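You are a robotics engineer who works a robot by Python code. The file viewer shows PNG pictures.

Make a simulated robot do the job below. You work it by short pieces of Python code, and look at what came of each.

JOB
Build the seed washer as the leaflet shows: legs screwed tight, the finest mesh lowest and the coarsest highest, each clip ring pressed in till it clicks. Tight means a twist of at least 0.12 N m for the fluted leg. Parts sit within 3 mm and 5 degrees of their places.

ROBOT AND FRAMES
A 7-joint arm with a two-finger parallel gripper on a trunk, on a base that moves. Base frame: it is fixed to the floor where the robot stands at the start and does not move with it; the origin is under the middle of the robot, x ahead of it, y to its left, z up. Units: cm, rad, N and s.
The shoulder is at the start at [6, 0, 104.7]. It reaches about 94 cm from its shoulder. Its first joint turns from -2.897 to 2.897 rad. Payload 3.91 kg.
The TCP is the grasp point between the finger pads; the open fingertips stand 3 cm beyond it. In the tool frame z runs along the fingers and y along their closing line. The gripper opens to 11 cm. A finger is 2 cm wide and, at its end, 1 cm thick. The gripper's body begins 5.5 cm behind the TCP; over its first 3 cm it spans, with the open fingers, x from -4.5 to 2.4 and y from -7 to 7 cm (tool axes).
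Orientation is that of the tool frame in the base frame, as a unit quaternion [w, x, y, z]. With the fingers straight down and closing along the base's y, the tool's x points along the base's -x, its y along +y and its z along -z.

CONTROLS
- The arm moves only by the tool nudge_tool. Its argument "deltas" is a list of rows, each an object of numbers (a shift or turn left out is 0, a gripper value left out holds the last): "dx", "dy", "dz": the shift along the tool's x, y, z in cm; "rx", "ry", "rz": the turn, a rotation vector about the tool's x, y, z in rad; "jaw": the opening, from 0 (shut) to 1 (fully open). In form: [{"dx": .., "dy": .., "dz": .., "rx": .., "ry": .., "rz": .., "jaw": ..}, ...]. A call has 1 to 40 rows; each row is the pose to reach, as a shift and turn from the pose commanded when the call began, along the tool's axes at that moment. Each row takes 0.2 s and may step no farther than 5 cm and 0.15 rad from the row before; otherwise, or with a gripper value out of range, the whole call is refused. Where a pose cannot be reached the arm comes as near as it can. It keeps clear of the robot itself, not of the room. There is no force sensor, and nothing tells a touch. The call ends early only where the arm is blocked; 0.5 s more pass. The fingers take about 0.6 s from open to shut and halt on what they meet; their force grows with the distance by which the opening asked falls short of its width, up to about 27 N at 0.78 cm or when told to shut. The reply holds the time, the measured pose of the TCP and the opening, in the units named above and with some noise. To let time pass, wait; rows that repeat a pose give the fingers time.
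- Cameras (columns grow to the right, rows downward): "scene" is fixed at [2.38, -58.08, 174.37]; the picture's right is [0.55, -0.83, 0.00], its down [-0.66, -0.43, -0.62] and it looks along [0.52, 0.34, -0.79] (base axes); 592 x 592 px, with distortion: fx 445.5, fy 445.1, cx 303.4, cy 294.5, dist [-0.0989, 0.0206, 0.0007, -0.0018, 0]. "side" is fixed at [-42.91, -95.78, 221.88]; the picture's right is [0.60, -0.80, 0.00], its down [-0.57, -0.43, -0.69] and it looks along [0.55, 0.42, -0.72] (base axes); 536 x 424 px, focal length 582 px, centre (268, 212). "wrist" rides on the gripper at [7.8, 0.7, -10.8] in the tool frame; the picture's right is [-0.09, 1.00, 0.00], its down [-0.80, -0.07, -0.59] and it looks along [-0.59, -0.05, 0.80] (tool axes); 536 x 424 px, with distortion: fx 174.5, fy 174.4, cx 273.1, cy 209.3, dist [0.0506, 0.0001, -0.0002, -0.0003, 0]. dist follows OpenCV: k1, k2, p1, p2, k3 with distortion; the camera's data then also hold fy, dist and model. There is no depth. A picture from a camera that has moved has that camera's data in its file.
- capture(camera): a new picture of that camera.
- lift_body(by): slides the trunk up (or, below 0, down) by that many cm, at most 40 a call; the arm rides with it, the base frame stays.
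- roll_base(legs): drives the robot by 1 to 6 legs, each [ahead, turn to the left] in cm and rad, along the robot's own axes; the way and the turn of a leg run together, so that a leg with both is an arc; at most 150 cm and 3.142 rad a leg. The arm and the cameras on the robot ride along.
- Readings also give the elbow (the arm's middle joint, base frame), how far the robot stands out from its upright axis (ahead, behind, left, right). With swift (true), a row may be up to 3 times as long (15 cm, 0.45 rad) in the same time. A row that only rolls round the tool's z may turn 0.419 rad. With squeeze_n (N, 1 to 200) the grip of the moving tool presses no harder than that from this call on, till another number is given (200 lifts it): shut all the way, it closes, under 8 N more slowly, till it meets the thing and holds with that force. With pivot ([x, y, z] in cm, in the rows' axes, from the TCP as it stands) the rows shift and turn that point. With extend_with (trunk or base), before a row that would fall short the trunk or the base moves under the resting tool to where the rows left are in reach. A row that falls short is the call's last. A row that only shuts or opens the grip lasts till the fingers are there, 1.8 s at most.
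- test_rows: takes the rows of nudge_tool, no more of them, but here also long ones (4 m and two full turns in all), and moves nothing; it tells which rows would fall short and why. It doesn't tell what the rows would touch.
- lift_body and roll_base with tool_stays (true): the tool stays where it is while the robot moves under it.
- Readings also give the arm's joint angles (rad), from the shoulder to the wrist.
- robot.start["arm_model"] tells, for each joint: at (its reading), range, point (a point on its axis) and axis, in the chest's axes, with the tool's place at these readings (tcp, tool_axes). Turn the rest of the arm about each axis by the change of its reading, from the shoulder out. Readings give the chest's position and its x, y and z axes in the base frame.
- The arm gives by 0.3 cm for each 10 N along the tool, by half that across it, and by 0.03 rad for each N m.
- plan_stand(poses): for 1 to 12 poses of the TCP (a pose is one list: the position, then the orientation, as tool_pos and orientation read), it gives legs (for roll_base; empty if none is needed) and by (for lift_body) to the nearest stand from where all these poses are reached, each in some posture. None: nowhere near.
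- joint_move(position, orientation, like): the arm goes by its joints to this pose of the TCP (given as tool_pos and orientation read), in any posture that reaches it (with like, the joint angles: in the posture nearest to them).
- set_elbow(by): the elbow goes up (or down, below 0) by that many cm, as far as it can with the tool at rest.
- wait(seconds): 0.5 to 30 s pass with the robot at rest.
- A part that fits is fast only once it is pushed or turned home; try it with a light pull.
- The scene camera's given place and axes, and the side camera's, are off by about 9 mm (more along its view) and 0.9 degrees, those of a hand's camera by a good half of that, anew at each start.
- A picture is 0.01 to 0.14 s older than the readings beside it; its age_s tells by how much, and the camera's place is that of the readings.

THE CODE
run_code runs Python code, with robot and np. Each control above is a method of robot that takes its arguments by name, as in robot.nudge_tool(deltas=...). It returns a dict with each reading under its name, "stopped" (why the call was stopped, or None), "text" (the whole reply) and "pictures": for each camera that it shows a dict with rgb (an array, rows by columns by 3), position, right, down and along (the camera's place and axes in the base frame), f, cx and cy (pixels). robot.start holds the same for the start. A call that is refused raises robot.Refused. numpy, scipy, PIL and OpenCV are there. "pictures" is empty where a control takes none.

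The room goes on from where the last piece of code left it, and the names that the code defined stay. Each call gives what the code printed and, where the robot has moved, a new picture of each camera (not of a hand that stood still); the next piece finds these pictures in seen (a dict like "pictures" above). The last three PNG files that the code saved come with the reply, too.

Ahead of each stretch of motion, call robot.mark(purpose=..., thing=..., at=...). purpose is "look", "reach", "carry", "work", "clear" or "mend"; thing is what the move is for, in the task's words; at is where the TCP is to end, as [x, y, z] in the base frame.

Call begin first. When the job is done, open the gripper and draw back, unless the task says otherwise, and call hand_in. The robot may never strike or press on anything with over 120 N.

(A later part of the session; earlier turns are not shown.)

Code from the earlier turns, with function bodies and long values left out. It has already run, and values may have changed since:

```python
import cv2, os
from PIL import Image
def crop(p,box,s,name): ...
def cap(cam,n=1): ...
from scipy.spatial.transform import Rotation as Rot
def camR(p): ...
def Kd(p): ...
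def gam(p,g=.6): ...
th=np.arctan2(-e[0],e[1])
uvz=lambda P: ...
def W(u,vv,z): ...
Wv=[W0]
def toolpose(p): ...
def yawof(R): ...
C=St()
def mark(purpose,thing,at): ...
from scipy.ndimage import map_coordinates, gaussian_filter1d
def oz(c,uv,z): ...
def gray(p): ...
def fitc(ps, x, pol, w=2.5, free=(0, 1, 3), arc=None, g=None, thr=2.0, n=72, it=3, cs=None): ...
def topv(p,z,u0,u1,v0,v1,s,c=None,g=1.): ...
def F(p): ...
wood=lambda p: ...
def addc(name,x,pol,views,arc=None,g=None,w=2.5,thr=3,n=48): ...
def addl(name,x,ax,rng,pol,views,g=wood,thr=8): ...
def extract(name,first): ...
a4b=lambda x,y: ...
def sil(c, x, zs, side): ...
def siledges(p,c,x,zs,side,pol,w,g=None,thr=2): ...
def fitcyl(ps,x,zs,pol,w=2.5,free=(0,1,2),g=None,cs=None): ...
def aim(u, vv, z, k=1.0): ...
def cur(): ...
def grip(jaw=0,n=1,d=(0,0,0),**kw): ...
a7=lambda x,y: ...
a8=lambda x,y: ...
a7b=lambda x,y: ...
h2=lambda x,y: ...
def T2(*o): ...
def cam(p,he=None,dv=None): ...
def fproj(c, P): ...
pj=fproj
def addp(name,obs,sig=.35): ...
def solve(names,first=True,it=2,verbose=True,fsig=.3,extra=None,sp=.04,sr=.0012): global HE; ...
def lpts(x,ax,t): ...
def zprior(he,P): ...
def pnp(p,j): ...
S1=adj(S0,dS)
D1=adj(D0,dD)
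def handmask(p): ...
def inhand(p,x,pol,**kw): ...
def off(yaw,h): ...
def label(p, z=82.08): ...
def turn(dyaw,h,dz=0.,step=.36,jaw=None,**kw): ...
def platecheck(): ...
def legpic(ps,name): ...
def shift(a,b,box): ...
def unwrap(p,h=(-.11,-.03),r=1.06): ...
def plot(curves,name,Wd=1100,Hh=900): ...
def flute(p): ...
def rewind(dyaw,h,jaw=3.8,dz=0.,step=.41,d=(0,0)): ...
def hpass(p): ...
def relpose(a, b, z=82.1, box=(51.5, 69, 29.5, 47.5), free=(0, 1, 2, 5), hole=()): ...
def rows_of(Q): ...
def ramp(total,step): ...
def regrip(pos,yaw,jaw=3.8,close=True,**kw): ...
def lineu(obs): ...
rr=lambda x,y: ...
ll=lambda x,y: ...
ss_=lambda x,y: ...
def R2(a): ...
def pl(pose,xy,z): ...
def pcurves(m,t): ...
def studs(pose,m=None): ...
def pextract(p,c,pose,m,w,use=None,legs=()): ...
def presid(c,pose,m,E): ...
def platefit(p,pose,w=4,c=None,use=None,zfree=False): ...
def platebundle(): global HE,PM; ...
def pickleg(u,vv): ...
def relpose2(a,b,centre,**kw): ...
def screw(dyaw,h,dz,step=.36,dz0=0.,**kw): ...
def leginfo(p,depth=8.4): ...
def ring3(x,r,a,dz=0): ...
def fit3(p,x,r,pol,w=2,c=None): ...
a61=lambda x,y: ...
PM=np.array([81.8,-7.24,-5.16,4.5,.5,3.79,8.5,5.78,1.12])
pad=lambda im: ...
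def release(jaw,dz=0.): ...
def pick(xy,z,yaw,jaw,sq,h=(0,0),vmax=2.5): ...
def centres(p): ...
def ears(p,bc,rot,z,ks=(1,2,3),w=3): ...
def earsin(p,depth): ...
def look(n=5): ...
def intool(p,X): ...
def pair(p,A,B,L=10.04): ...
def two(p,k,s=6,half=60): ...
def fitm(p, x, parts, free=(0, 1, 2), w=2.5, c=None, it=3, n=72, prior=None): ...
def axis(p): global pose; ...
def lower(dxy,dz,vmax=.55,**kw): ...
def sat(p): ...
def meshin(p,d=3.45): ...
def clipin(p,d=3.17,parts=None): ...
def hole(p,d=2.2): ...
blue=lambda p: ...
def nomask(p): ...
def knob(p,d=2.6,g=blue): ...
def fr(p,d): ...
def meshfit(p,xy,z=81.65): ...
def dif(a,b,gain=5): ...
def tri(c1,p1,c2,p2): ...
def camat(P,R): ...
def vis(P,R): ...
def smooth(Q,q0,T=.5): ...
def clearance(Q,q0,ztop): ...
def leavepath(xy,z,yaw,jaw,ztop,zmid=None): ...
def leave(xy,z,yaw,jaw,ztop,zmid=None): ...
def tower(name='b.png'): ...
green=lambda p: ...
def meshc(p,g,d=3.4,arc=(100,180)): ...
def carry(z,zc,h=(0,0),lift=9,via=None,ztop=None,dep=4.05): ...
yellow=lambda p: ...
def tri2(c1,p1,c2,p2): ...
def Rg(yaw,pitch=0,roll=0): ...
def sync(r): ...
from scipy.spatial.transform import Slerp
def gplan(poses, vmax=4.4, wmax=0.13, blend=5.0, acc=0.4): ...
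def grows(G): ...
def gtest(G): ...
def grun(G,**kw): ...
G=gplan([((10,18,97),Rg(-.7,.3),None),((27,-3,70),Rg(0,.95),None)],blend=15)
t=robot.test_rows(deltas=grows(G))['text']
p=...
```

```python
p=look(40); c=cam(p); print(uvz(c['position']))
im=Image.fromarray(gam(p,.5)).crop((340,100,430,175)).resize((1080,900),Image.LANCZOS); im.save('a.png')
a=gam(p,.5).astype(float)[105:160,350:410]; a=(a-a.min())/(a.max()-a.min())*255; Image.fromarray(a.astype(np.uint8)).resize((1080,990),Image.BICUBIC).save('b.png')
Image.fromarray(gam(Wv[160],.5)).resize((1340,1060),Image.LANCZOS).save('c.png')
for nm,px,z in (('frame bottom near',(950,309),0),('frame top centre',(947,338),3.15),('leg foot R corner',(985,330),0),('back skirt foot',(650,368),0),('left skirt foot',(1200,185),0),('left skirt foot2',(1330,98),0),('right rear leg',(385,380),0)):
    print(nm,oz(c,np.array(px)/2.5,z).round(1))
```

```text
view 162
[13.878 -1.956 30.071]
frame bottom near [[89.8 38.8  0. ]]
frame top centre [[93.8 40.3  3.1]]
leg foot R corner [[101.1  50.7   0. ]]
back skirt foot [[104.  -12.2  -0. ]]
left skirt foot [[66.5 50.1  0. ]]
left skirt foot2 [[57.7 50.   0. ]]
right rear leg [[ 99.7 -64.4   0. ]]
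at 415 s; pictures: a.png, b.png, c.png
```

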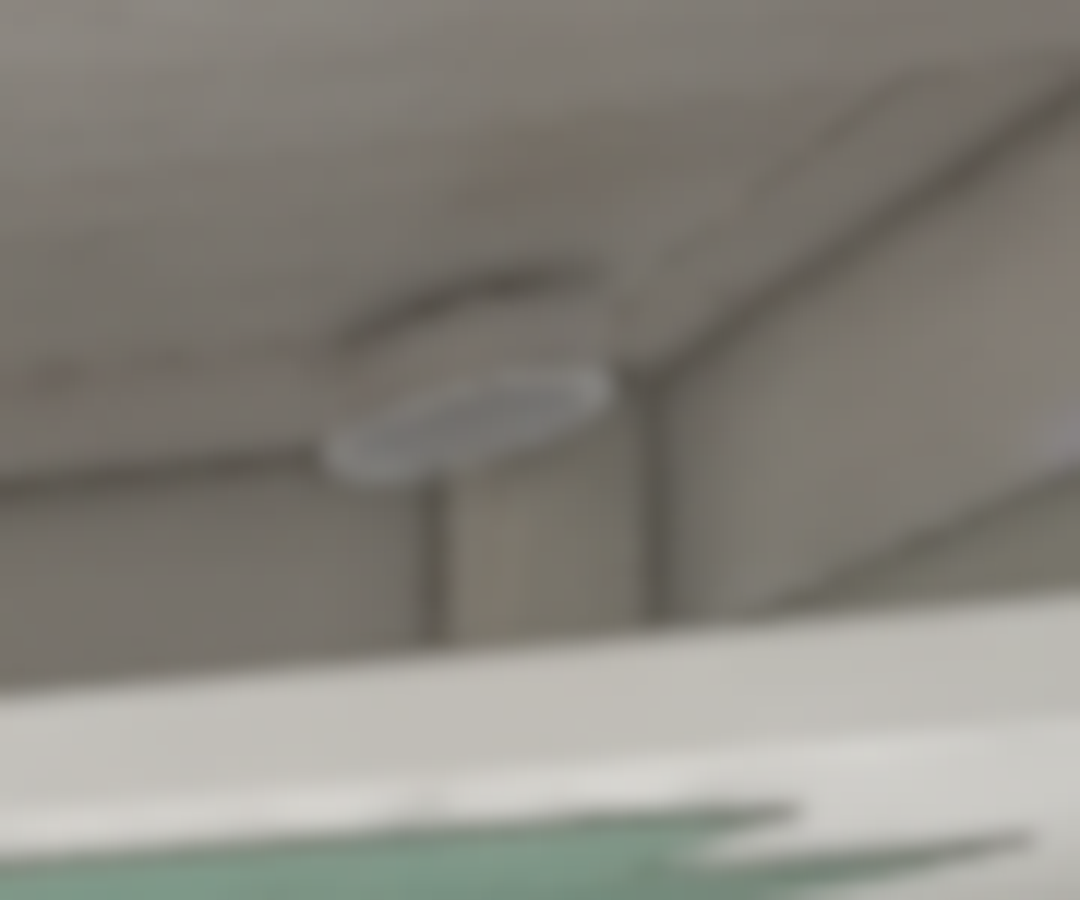

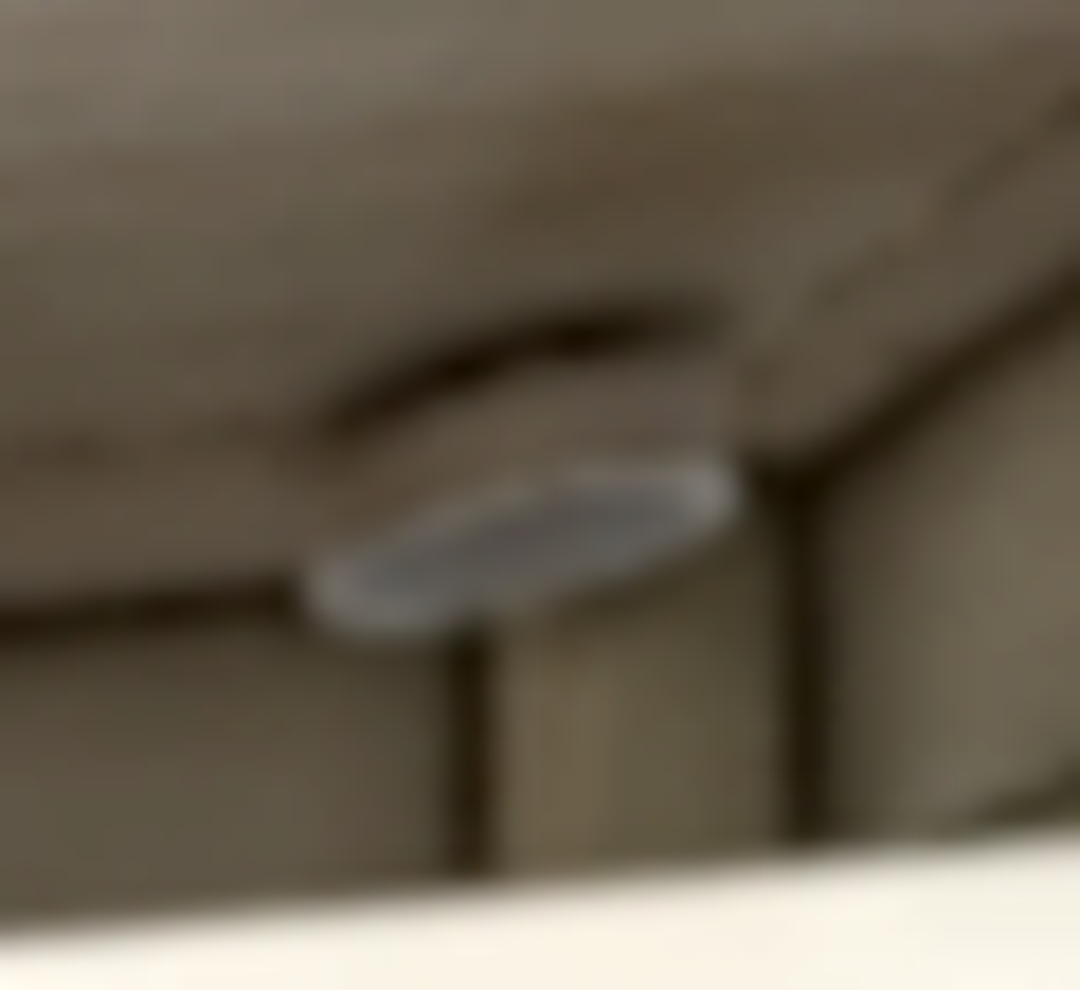

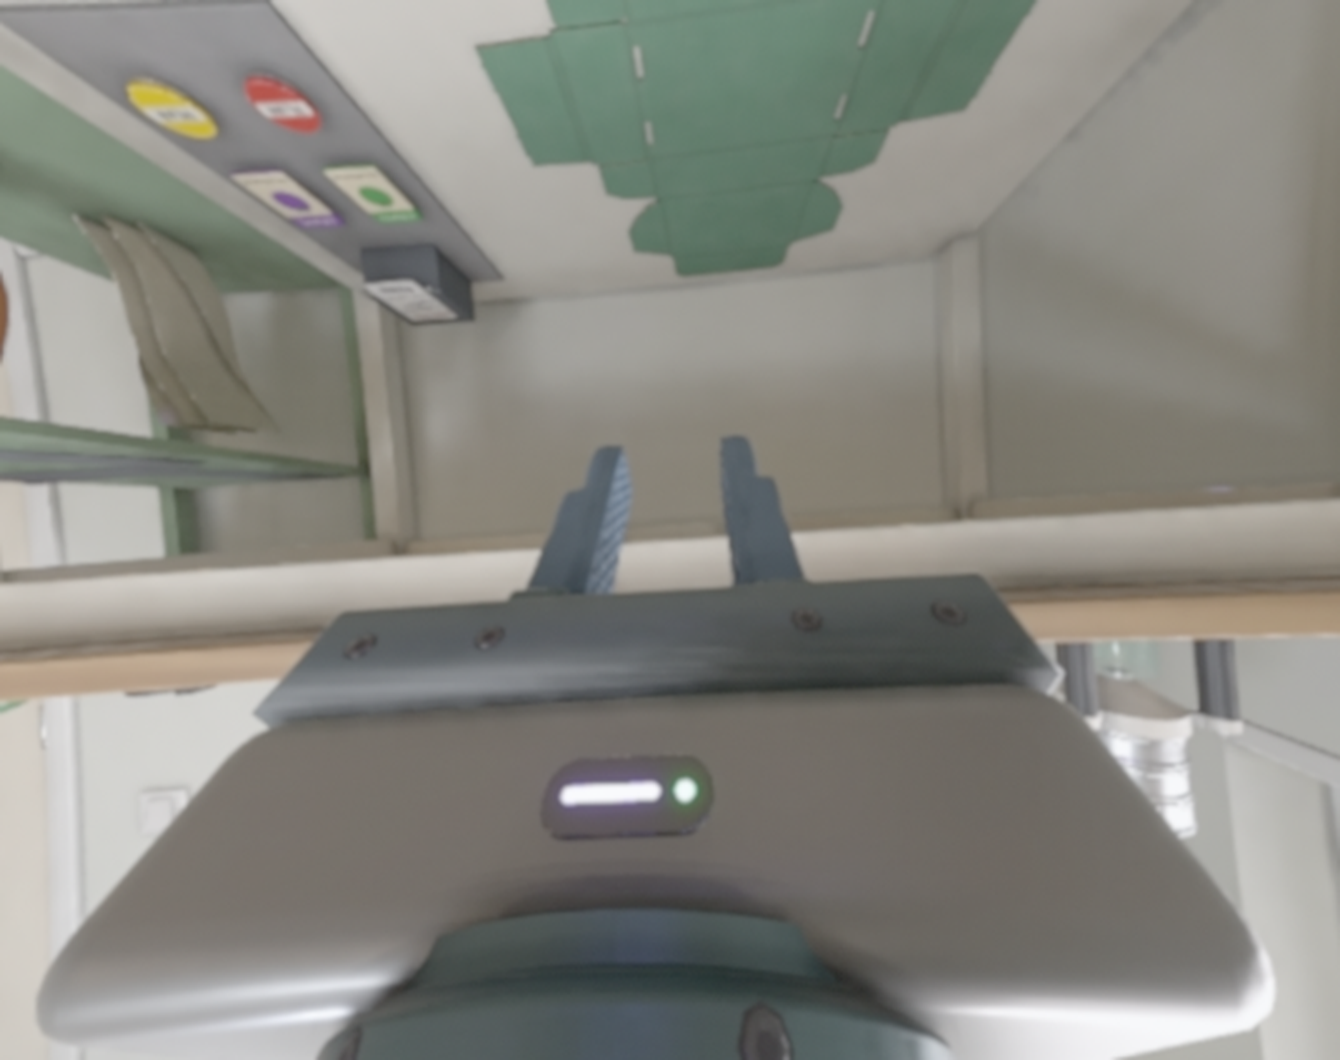

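```python
p=Wv[162]; c=cam(p); o=uvz(c['position']); g=gray(p)
def ray(c,px):
    o=uvz(c['position']); d=oz(c,np.array(px,float),-50.)[0]-o; return o,d/np.linalg.norm(d)*np.sign(d@uvz(c['along']))
for col in (60,140,200,330,420,500):
    r0=int(np.interp(col,[0,536],[180,138]))-5; pr=gaussian_filter1d(g[r0:r0+30,col-2:col+3].mean(1),.7,order=1); k=np.argmax(pr); k=k+.5*(pr[k-1]-pr[k+1])/(pr[k-1]-2*pr[k]+pr[k+1])
    o,d=ray(c,(col,r0+k)); print(col,round(r0+k,1),[(o+d*(U_-o[0])/d[0]).round(1) for U_ in (46.5,48)])
# shelf top: far edge and a carton corner seen from two heights
print('carton corner',tri2(cam(Wv[160]),(478/2.5,46/2.5),cam(Wv[159]),(1004/2.5,478/2.5)),tri2(cam(Wv[160]),(535/2.5,164/2.5),cam(Wv[159]),(1057/2.5,477/2.5)))
x=fitc(p,(93.8,40.3,3.15,3.85),2,free=(0,1),w=2,thr=.3); print(x,fitc.q); print(fitc(p,x,2,free=(0,1,2),w=2,thr=.3),fitc.q)
AM=robot.start['arm_model']
def fk(q):
    T=np.eye(4); pts=[]; axs=[]
    for i in range(7):
        a=np.array(AM['axis'][i],float); a/=np.linalg.norm(a); P=np.array(AM['point'][i],float)
        pts.append(T[:3,:3]@P+T[:3,3]); axs.append(T[:3,:3]@a)
        R=Rot.from_rotvec(a*(q[i]-AM['at'][i])).as_matrix(); M=np.eye(4); M[:3,:3]=R; M[:3,3]=P-R@P; T=T@M
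    return np.array(pts),np.array(axs),T[:3,:3]@np.array(AM['tcp'])+T[:3,3],T[:3,:3]@np.array(AM['tool_axes']).T
pts,axs,tcp,R=fk(np.zeros(7)); print(pts.round(2),axs.round(2),tcp.round(2),R.round(2))
r=C.r; A=np.array(r['chest axes']).T; print(uvz(A@fk(r['joint angles'])[2]+r['chest position']),C.m, r['trunk travel left (down, up)'])
```

```text
Traceback (most recent call last):
  File "code17", line 11, in oz
    def oz(c,uv,z): return onz(c,uv,z)@TB.T
                           ~~~^^^^^^^^
  File "code3", line 19, in onz
    v=ray(p,uv); t=(z-p['position'][2])/v[:,2]; return p['position']+v*t[:,None]
  File "code182", line 3, in ray
    o=uvz(c['position']); d=oz(c,np.array(px,float),-50.)[0]-o; return o,d/np.linalg.norm(d)*np.sign(d@uvz(c['along']))
  File "code8", line 3, in <lambda>
    uvz=lambda P:np.array([np.dot(P,U),np.dot(P,V),np.asarray(P)[...,2]]).T
                           ~~~~~~^^^^^
RecursionError: maximum recursion depth exceeded
at 415 s; pictures: none, as the robot has not moved
```

```python
import linecache
def ray(p,uv):
    K,d=Kd(p); uv=np.array(uv,float).reshape(-1,1,2)
    n=cv2.undistortPointsIter(uv,K,d,None,None,(3,50,1e-9)).reshape(-1,2)
    v=np.c_[n,np.ones(len(n))]@camR(p); return v/np.linalg.norm(v,axis=1)[:,None]
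def ray_t(c,px): return uvz(c['position']),uvz(ray(c,px)[0])
p=Wv[162]; c=cam(p); g=gray(p)
for col in (60,140,200,330,420,500):
    r0=int(np.interp(col,[0,536],[180,138]))-5; pr=gaussian_filter1d(g[r0:r0+30,col-2:col+3].mean(1),.7,order=1); k=np.argmax(pr); k=k+.5*(pr[k-1]-pr[k+1])/(pr[k-1]-2*pr[k]+pr[k+1])
    o,d=ray_t(c,(col,r0+k)); print(col,round(r0+k,1),[(o+d*(U_-o[0])/d[0]).round(1) for U_ in (46.5,48)])
print('carton corner',tri2(cam(Wv[160]),(478/2.5,46/2.5),cam(Wv[159]),(1004/2.5,478/2.5)),tri2(cam(Wv[160]),(535/2.5,164/2.5),cam(Wv[159]),(1057/2.5,477/2.5)))
x=fitc(p,(93.8,40.3,3.15,3.85),2,free=(0,1),w=2,thr=.3); print(x,fitc.q); print(fitc(p,x,2,free=(0,1,2),w=2,thr=.3),fitc.q)
AM=robot.start['arm_model']
def fk(q):
    T=np.eye(4); pts=[]; axs=[]
    for i in range(7):
        a=np.array(AM['axis'][i],float); a/=np.linalg.norm(a); P=np.array(AM['point'][i],float)
        pts.append(T[:3,:3]@P+T[:3,3]); axs.append(T[:3,:3]@a)
        R=Rot.from_rotvec(a*(q[i]-AM['at'][i])).as_matrix(); M=np.eye(4); M[:3,:3]=R; M[:3,3]=P-R@P; T=T@M
    return np.array(pts),np.array(axs),T[:3,:3]@np.array(AM['tcp'])+T[:3,3],T[:3,:3]@np.array(AM['tool_axes']).T
pts_,axs,tcp,R=fk(np.zeros(7)); print(pts_.round(2),axs.round(2),tcp.round(2),R.round(2))
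r=C.r; A=np.array(r['chest axes']).T; print(uvz(A@fk(r['joint angles'])[2]+r['chest position']),C.m, r['trunk travel left (down, up)'])
```

```text
60 178.1 [array([ 46.5, -43.5,  22.5]), array([ 48. , -45.4,  22.1])]
140 173.0 [array([ 46.5, -28.7,  22.4]), array([ 48. , -29.9,  22. ])]
200 169.2 [array([ 46.5, -17.3,  22.4]), array([ 48., -18.,  22.])]
330 158.9 [array([46.5,  6.9, 22.4]), array([48. ,  7.3, 22. ])]
420 150.2 [array([46.5, 21.7, 22.3]), array([48. , 22.8, 22. ])]
500 142.0 [array([46.5, 33.1, 22.4]), array([48. , 34.7, 22. ])]
carton corner [ 57.6 -21.   24.7] [ 66.8 -19.5  27.7]
[93.376 39.814  3.15   3.85 ] (72, 0.19)
[95.351 40.88   2.46   3.85 ] (72, 0.1)
[[  6.     0.   -15.99]
 [  6.     0.     0.01]
 [  6.01   0.    11.41]
 [  9.78  -0.    38.01]
 [  6.    -0.    49.21]
 [  6.     0.    73.01]
 [  5.99   0.    80.01]] [[ 0.  0. -1.]
 [ 0.  1.  0.]
 [-0. -0.  1.]
 [ 0.  1. -0.]
 [-0.  0.  1.]
 [ 0.  1. -0.]
 [-0.  0.  1.]] [ 5.99  0.   93.51] [[ 1.  0. -0.]
 [-0.  1.  0.]
 [ 0. -0.  1.]]
[26.97  -3.12  30.014] [26.956 -3.124 30.068] [-17.2, 43.8]
at 415 s; pictures: none, as the robot has not moved
```

```python
best=None
for q2 in (1.9,2.0,2.059):
  for q4 in np.arange(.04,1.3,.02):
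    P_,_,_,_=fk([0,q2,0,q4,0,0,0]); P_=P_+[0,0,55.5]; w=P_[5][[0,2]]; f=P_[4][[0,2]]; d=(w-f)/np.linalg.norm(w-f)
    if w[1]<5.5 or w[1]>17: continue
    for r_ in (4.0,):
        sl=-d[1]; uw=47.7-r_/sl+(22.1-w[1])*d[0]/sl; tip=uw+np.sqrt(23.5**2-(w[1]-2)**2)
        if best is None or tip>best[0]: best=(round(tip,1),round(uw,1),w[1].round(1),q2,round(q4,2),P_[3][2].round(1))
print('tip u, wrist u, wrist z, q2, q4, elbow z',best); print('plate model',PM)
Image.fromarray(np.vstack([np.hstack([gam(Wv[0],.6),gam(Wv[1],.6)]),np.hstack([gam(Wv[2],.6),gam(Wv[3],.6)])])).resize((1500,1187),Image.LANCZOS).save('a.png')
s=cap('scene',12); d=cap('side',12)
crop(gam(s,.6),(170,290,592,592),3,'b.png'); crop(gam(d,.6),(150,230,536,424),3.5,'c.png')
```

```text
tip u, wrist u, wrist z, q2, q4, elbow z (np.float64(75.7), np.float64(52.7), np.float64(6.8), 2.059, np.float64(0.52), np.float64(34.3))
plate model [81.8  -7.24 -5.16  4.5   0.5   3.79  8.5   5.78  1.12]
at 415 s; pictures: a.png, b.png, c.png
```

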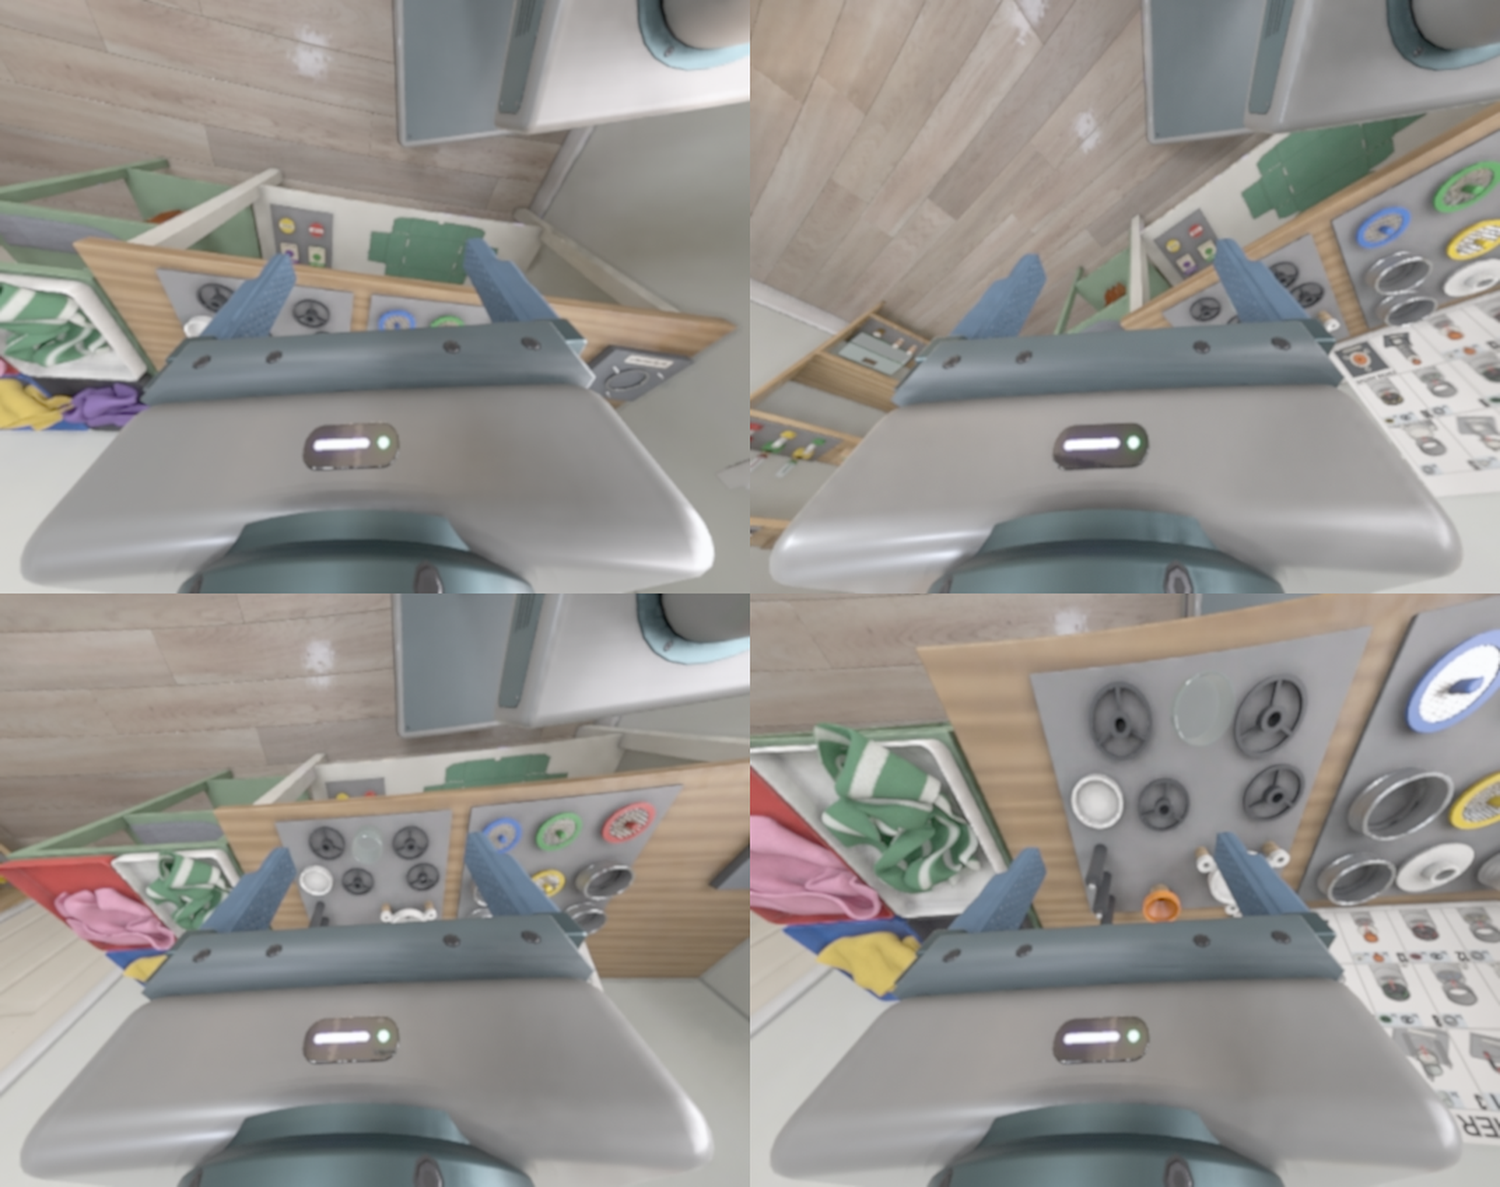

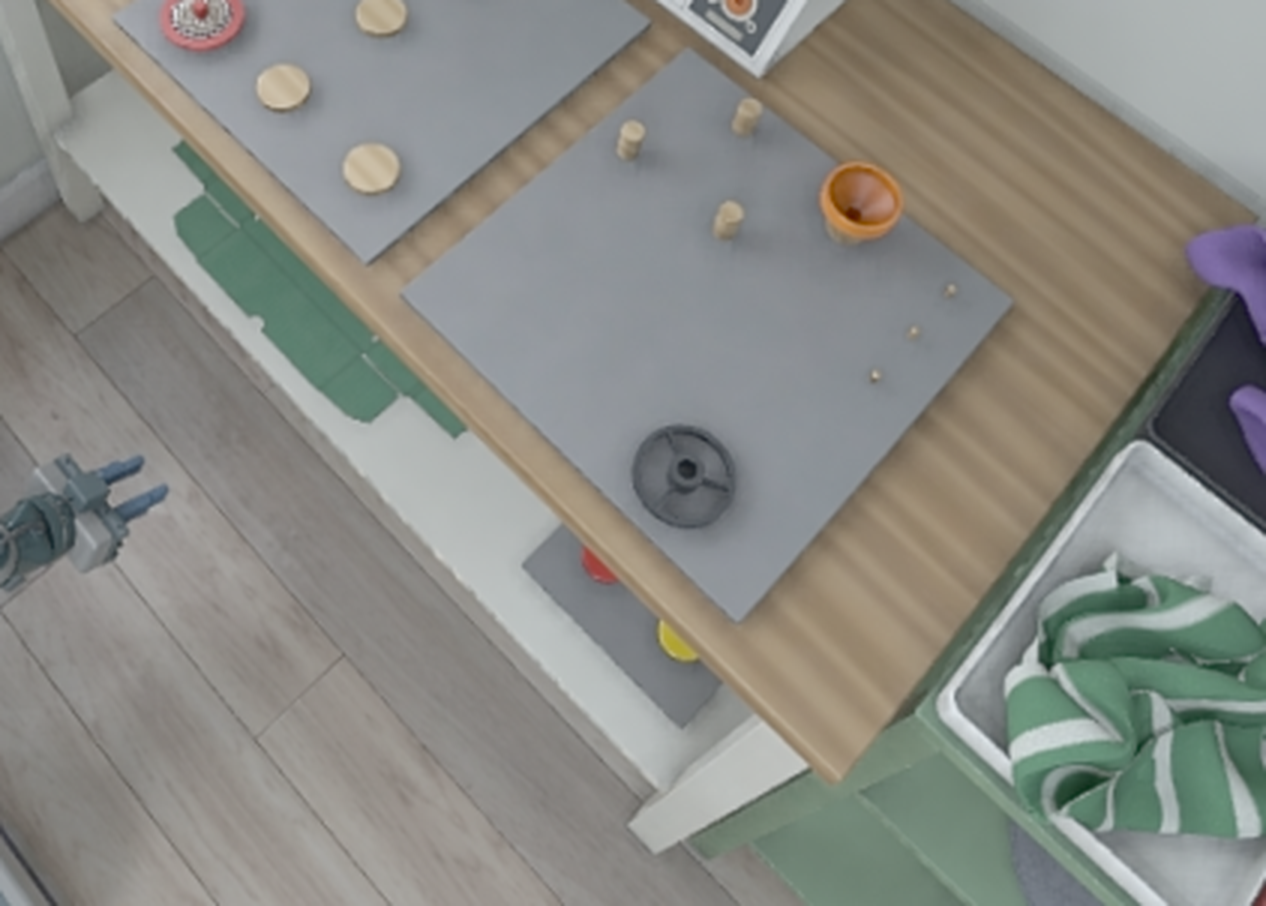

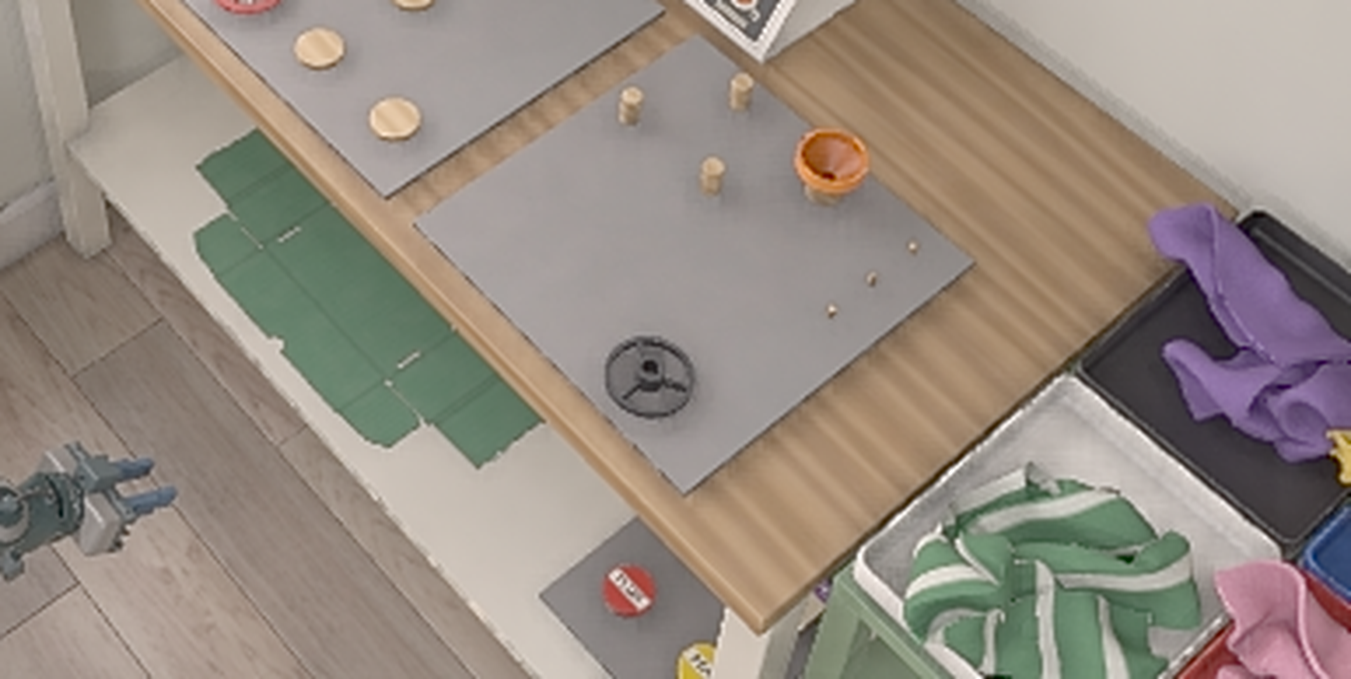

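```python
c7=cam(Wv[107]); print('table back edge',oz(c7,np.array([(1122,5),(1170,170),(1222,335),(1305,550)])/2.5,80.6).round(1)); print('leaflet foot corner',oz(c7,np.array([1208,345])/2.5,80.8).round(1))
a=gam(Wv[162],.45); Image.fromarray(a).crop((130,110,190,190)).resize((720,960),Image.BICUBIC).save('a.png')
a=gam(Wv[160],.5); Image.fromarray(np.hstack([np.array(Image.fromarray(a).crop((120,85,200,235)).resize((560,1050),Image.BICUBIC)),np.array(Image.fromarray(a).crop((345,75,425,225)).resize((560,1050),Image.BICUBIC))])).save('b.png')
Image.fromarray(gam(Wv[159],.5)).crop((390,0,536,110)).resize((1168,880),Image.BICUBIC).save('c.png')
```

```text
table back edge [[102.3  24.4  80.6]
 [102.3  19.6  80.6]
 [102.2  12.6  80.6]
 [102.1  -2.5  80.6]]
leaflet foot corner [[101.7  12.8  80.8]]
at 415 s; pictures: a.png, b.png, c.png
```

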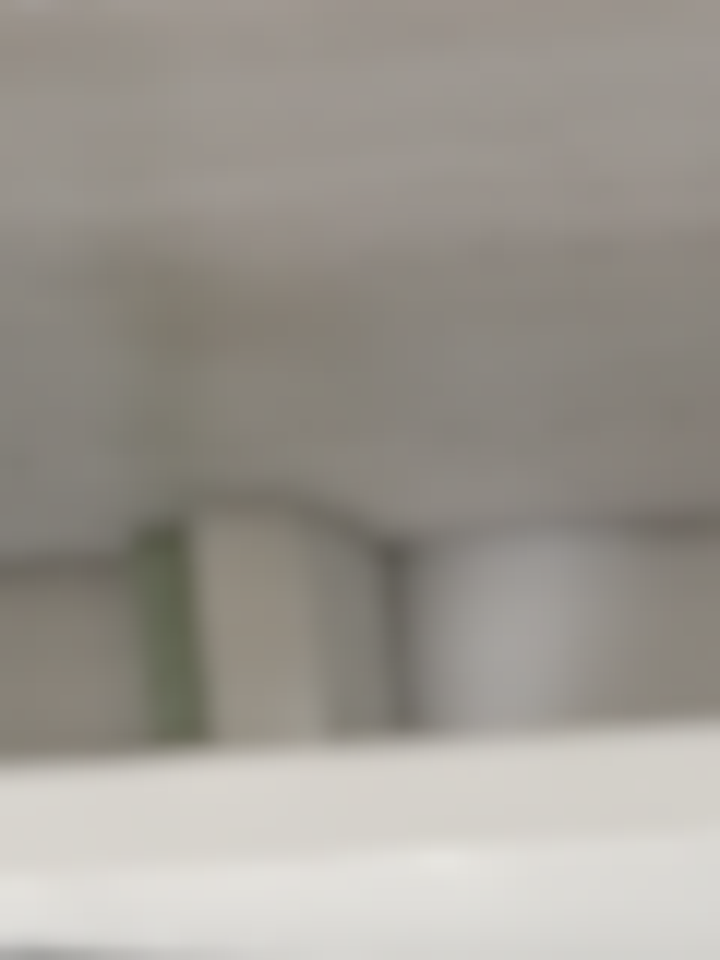

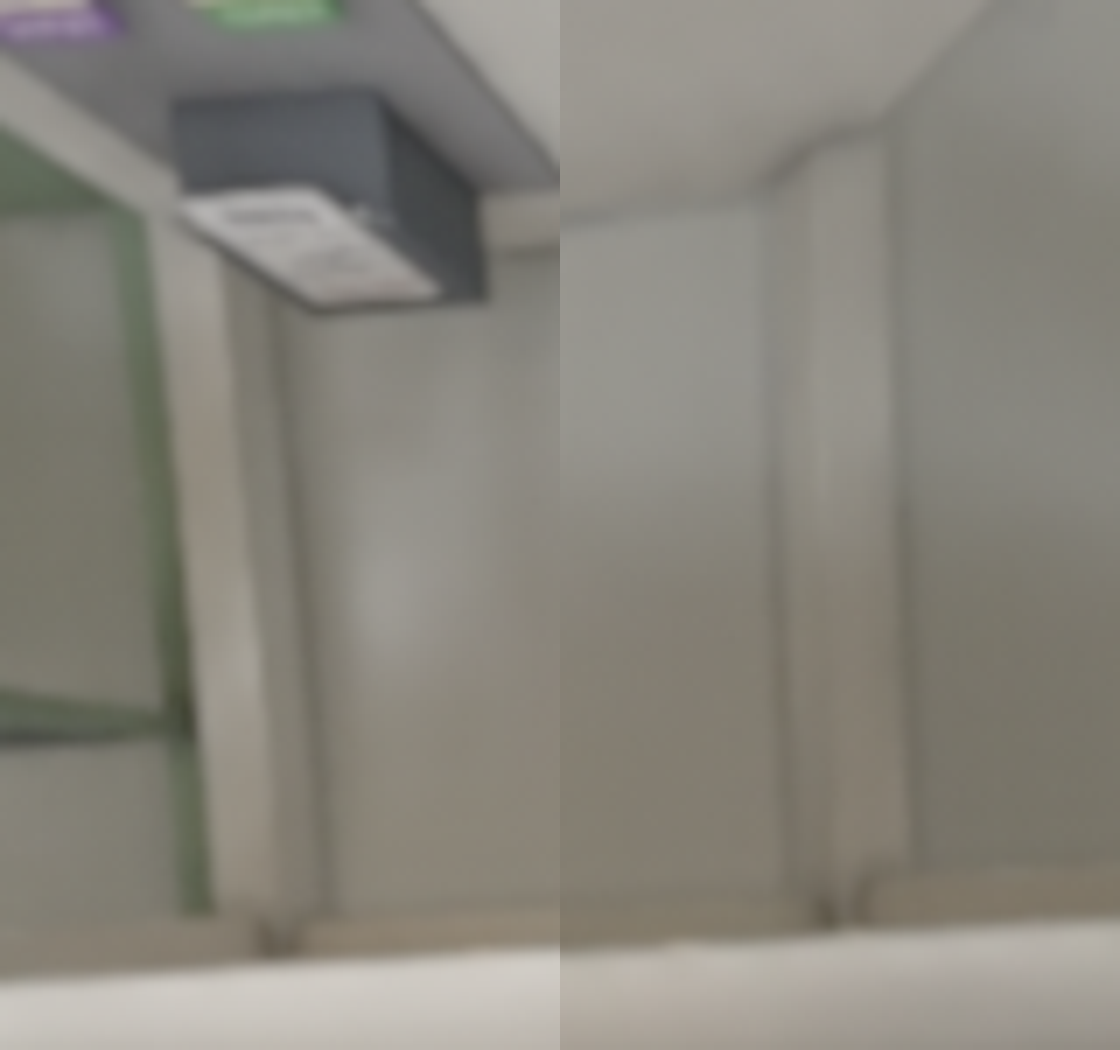

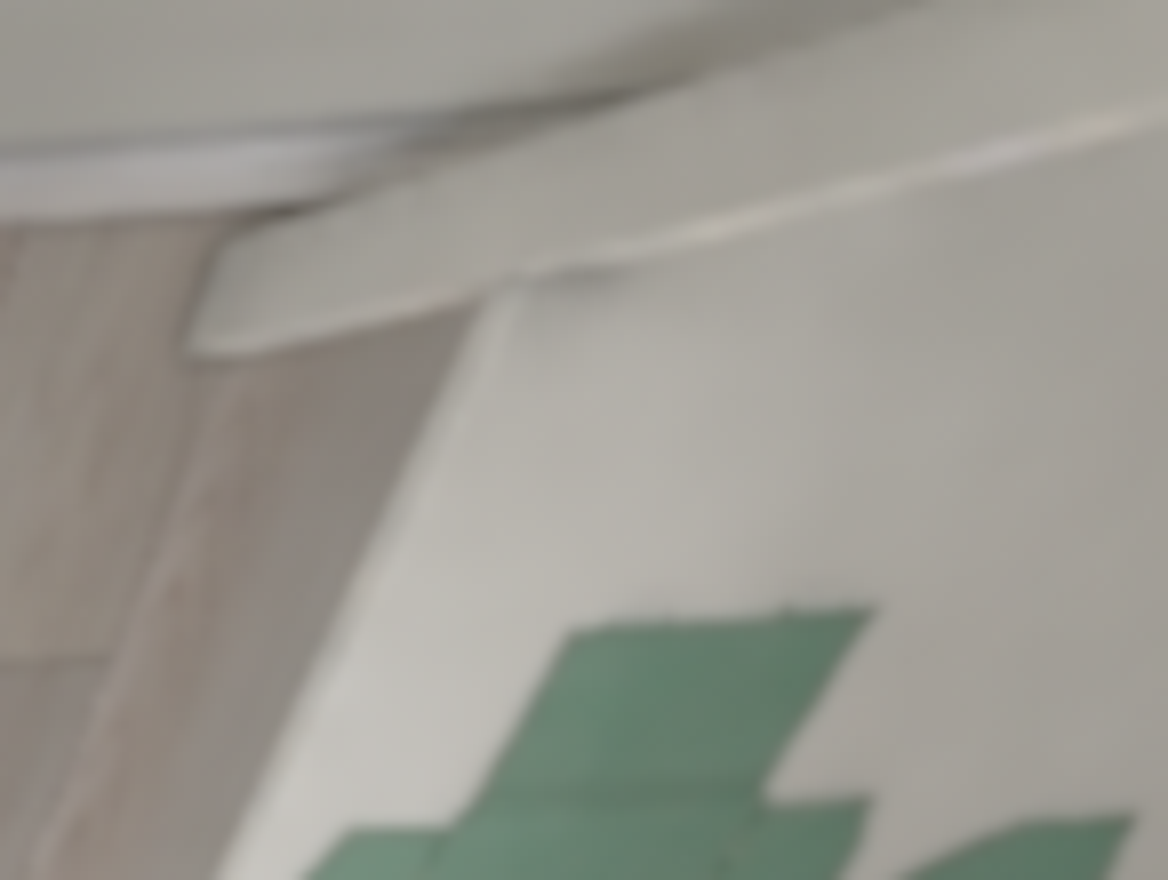

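```python
P=lambda x,y,x0,y0,s:np.array([x0+x/s-.5,y0+y/s-.5])
c2=cam(Wv[162]); c9=cam(Wv[159]); c0=cam(Wv[160]); c8=cam(Wv[158])
print('rear right leg feet',oz(c2,np.array([P(185,502,130,110,12),P(295,500,130,110,12),P(392,548,130,110,12),P(600,527,130,110,12)]),0).round(1))
print('front left leg feet',oz(c9,np.array([P(186,355,390,0,8),P(225,235,390,0,8),P(250,362,390,0,8)]),0).round(1))
print('rear left leg at shelf',oz(c0,np.array([P(812-560,148,345,75,7),P(890-560,120,345,75,7),P(765-560,190,345,75,7),P(600-560,214,345,75,7)]),24.3).round(1))
print('frame bottom near',oz(c2,np.array([P(500,283,340,100,12),P(420,300,340,100,12)]),0).round(1),'corner',oz(c2,P(650,382,340,100,12),0).round(1),'skirt',oz(c2,P(150,477,340,100,12),0).round(1))
for z in (21,22,23): print(z,'shelf lower edge',oz(c9,np.array([P(482,295,390,0,8),P(350,590,390,0,8),P(215,878,390,0,8)]),z)[:,0].round(1))
s=cap('scene',12); d=cap('side',12)
crop(gam(s,.6),(170,290,260,400),9,'a.png'); crop(gam(d,.6),(150,240,240,330),10,'b.png')
```

```text
rear right leg feet [[ 98.1 -67.5   0. ]
 [ 98.6 -63.5   0. ]
 [105.2 -64.2   0. ]
 [104.2 -54.4   0. ]]
front left leg feet [[46.7 44.2 -0. ]
 [46.4 48.9  0. ]
 [50.5 43.8 -0. ]]
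rear left leg at shelf [[ 98.5  43.9  24.3]
 [ 96.5  47.3  24.3]
 [102.7  43.2  24.3]
 [103.2  32.8  24.3]]
frame bottom near [[89.4 39.  -0. ]
 [90.  36.8  0. ]] corner [[100.2  50.1   0. ]] skirt [[104.9  33.7  -0. ]]
21 shelf lower edge [47.4 47.7 47.5]
22 shelf lower edge [46.7 47.  46.8]
23 shelf lower edge [46.  46.3 46.2]
at 415 s; pictures: a.png, b.png
```

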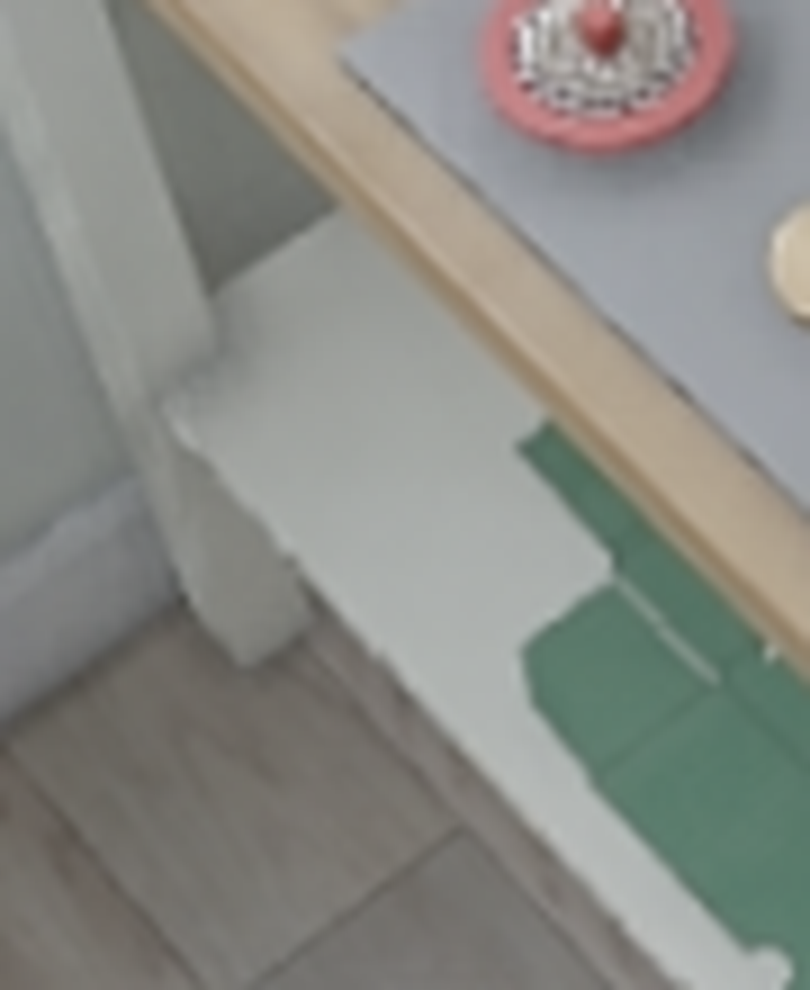

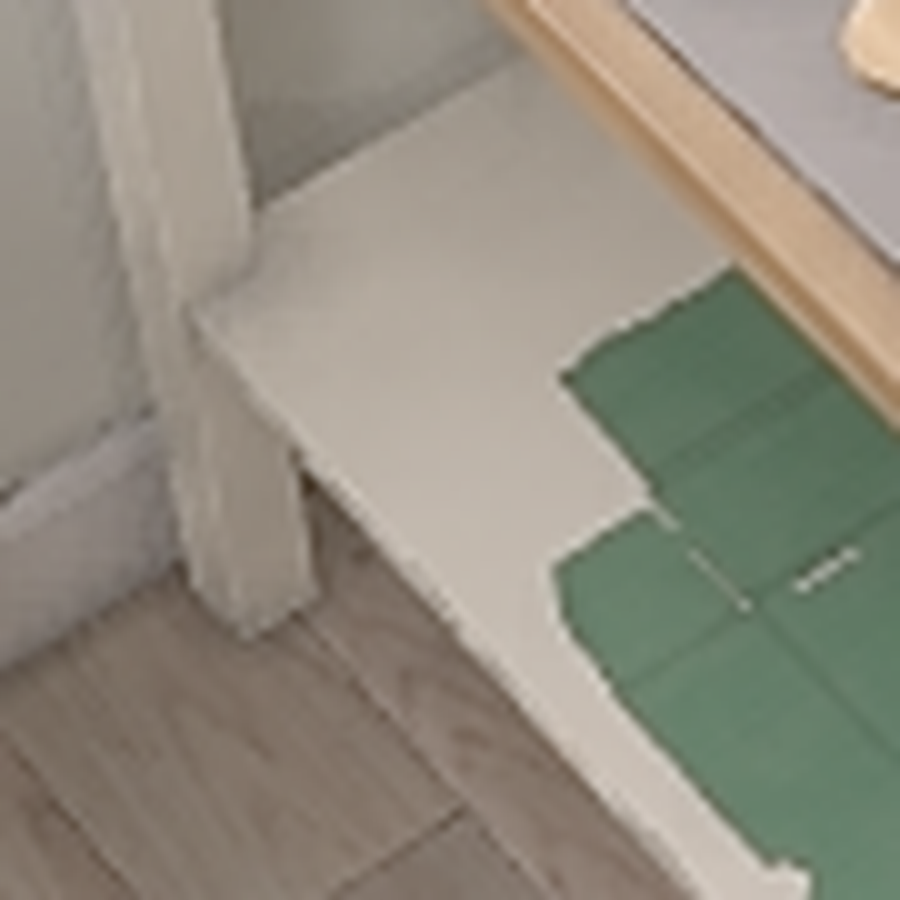

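```python
def armw(r):
    A=np.array(r['chest axes']).T; P_,ax,t,R=fk(r['joint angles']); return uvz((A@P_.T).T+r['chest position']),uvz((A@ax.T).T),uvz(A@t+r['chest position'])
def box_fore(r,c,name,img,box,s_,hw=(4,4),ht=(4,4)):
    P_,ax,t=armw(r); n=ax[3]; d=ax[4]; up=np.cross(n,d); w=P_[5]
    pts=[w-d*l for l in np.arange(0,36,5)]+[P_[3]]
    a=gam(img,.6); im=np.array(crop(a,box,s_,name)); tf=lambda q:((np.atleast_2d(q)+.5-box[:2])*s_-.5)
    for X in pts: cv2.drawMarker(im,tuple(int(v) for v in tf(pj(c,X))[0]),(0,255,0),cv2.MARKER_CROSS,11,1)
    for l in np.arange(5,31,2.5):
        for a_ in (-1,1):
            for b_ in (-1,1): cv2.circle(im,tuple(int(v) for v in tf(pj(c,w-d*l+n*a_*3.5+up*b_*3.5))[0]),2,(255,0,0) if b_>0 else (0,0,255),-1)
    Image.fromarray(im).save(name); print('n',n.round(2),'d',d.round(2),'up',up.round(2),'view',((w-uvz(c['position']))/np.linalg.norm(w-uvz(c['position']))).round(2),'elbow offset along up',round(float((P_[3]-w)@up),2))
box_fore(C.r,S1,'a.png',s,(20,380,240,510),5.5)
box_fore(C.r,D1,'b.png',d,(40,285,210,410),7)
for i in range(24,30):
    q=Wv[i]; print(i,uvz(q['tp']).round(2),(uvz(q['tR'][:,2])).round(4),q['jaw'])
for i in range(60,78): print(i,uvz(Wv[i]['tp']).round(2),round(float((yawof(Wv[i]['tR'])-th+np.pi)%(2*np.pi)-np.pi),3),Wv[i]['jaw'])
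```

```text
n [-0.68  0.28 -0.67] d [ 0.27 -0.76 -0.59] up [-0.68 -0.59  0.44] view [-0.04  0.38 -0.93] elbow offset along up 3.78
n [-0.68  0.28 -0.67] d [ 0.27 -0.76 -0.59] up [-0.68 -0.59  0.44] view [ 0.14  0.48 -0.86] elbow offset along up 3.78
24 [57.06 33.83 90.53] [-0.001  0.    -1.   ] 2.07
25 [57.16 33.85 90.61] [-0.002  0.    -1.   ] 2.07
26 [57.19 33.93 90.5 ] [-0.001  0.002 -1.   ] 2.1
27 [57.22 33.19 90.52] [-0.002  0.004 -1.   ] 2.1
28 [57.32 30.76 90.4 ] [-0.002  0.006 -1.   ] 4.19
29 [ 72.08 -52.62  95.36] [-0.003  0.003 -1.   ] 4.91
60 [ 62.75 -50.24  84.36] 0.477 6.48
61 [59.58 35.73 96.43] 0.065 6.49
62 [59.95 36.06 86.58] 0.066 6.49
63 [59.89 36.13 85.67] 0.067 6.49
64 [59.94 36.09 85.67] 0.067 7.37
65 [ 51.42 -39.45  91.49] 0.002 7.59
66 [ 51.28 -39.25  86.42] -0.001 5.51
67 [59.93 35.94 90.37] 0.063 5.5
68 [59.65 36.19 88.04] 0.064 5.5
69 [59.8  36.09 88.22] 0.065 5.5
70 [ 72.05 -32.34  91.53] -0.001 9.76
71 [ 71.75 -32.15  86.22] 0.0 8.3
72 [59.6  36.03 98.16] 0.063 8.3
73 [59.65 36.05 94.38] 0.062 8.3
74 [59.82 35.92 92.92] 0.064 8.3
75 [59.8  35.91 92.92] 0.064 8.27
76 [59.6  35.94 92.76] 0.064 9.48
77 [63.36  7.63 90.11] -0.0 9.48
at 415 s; pictures: a.png, b.png
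```

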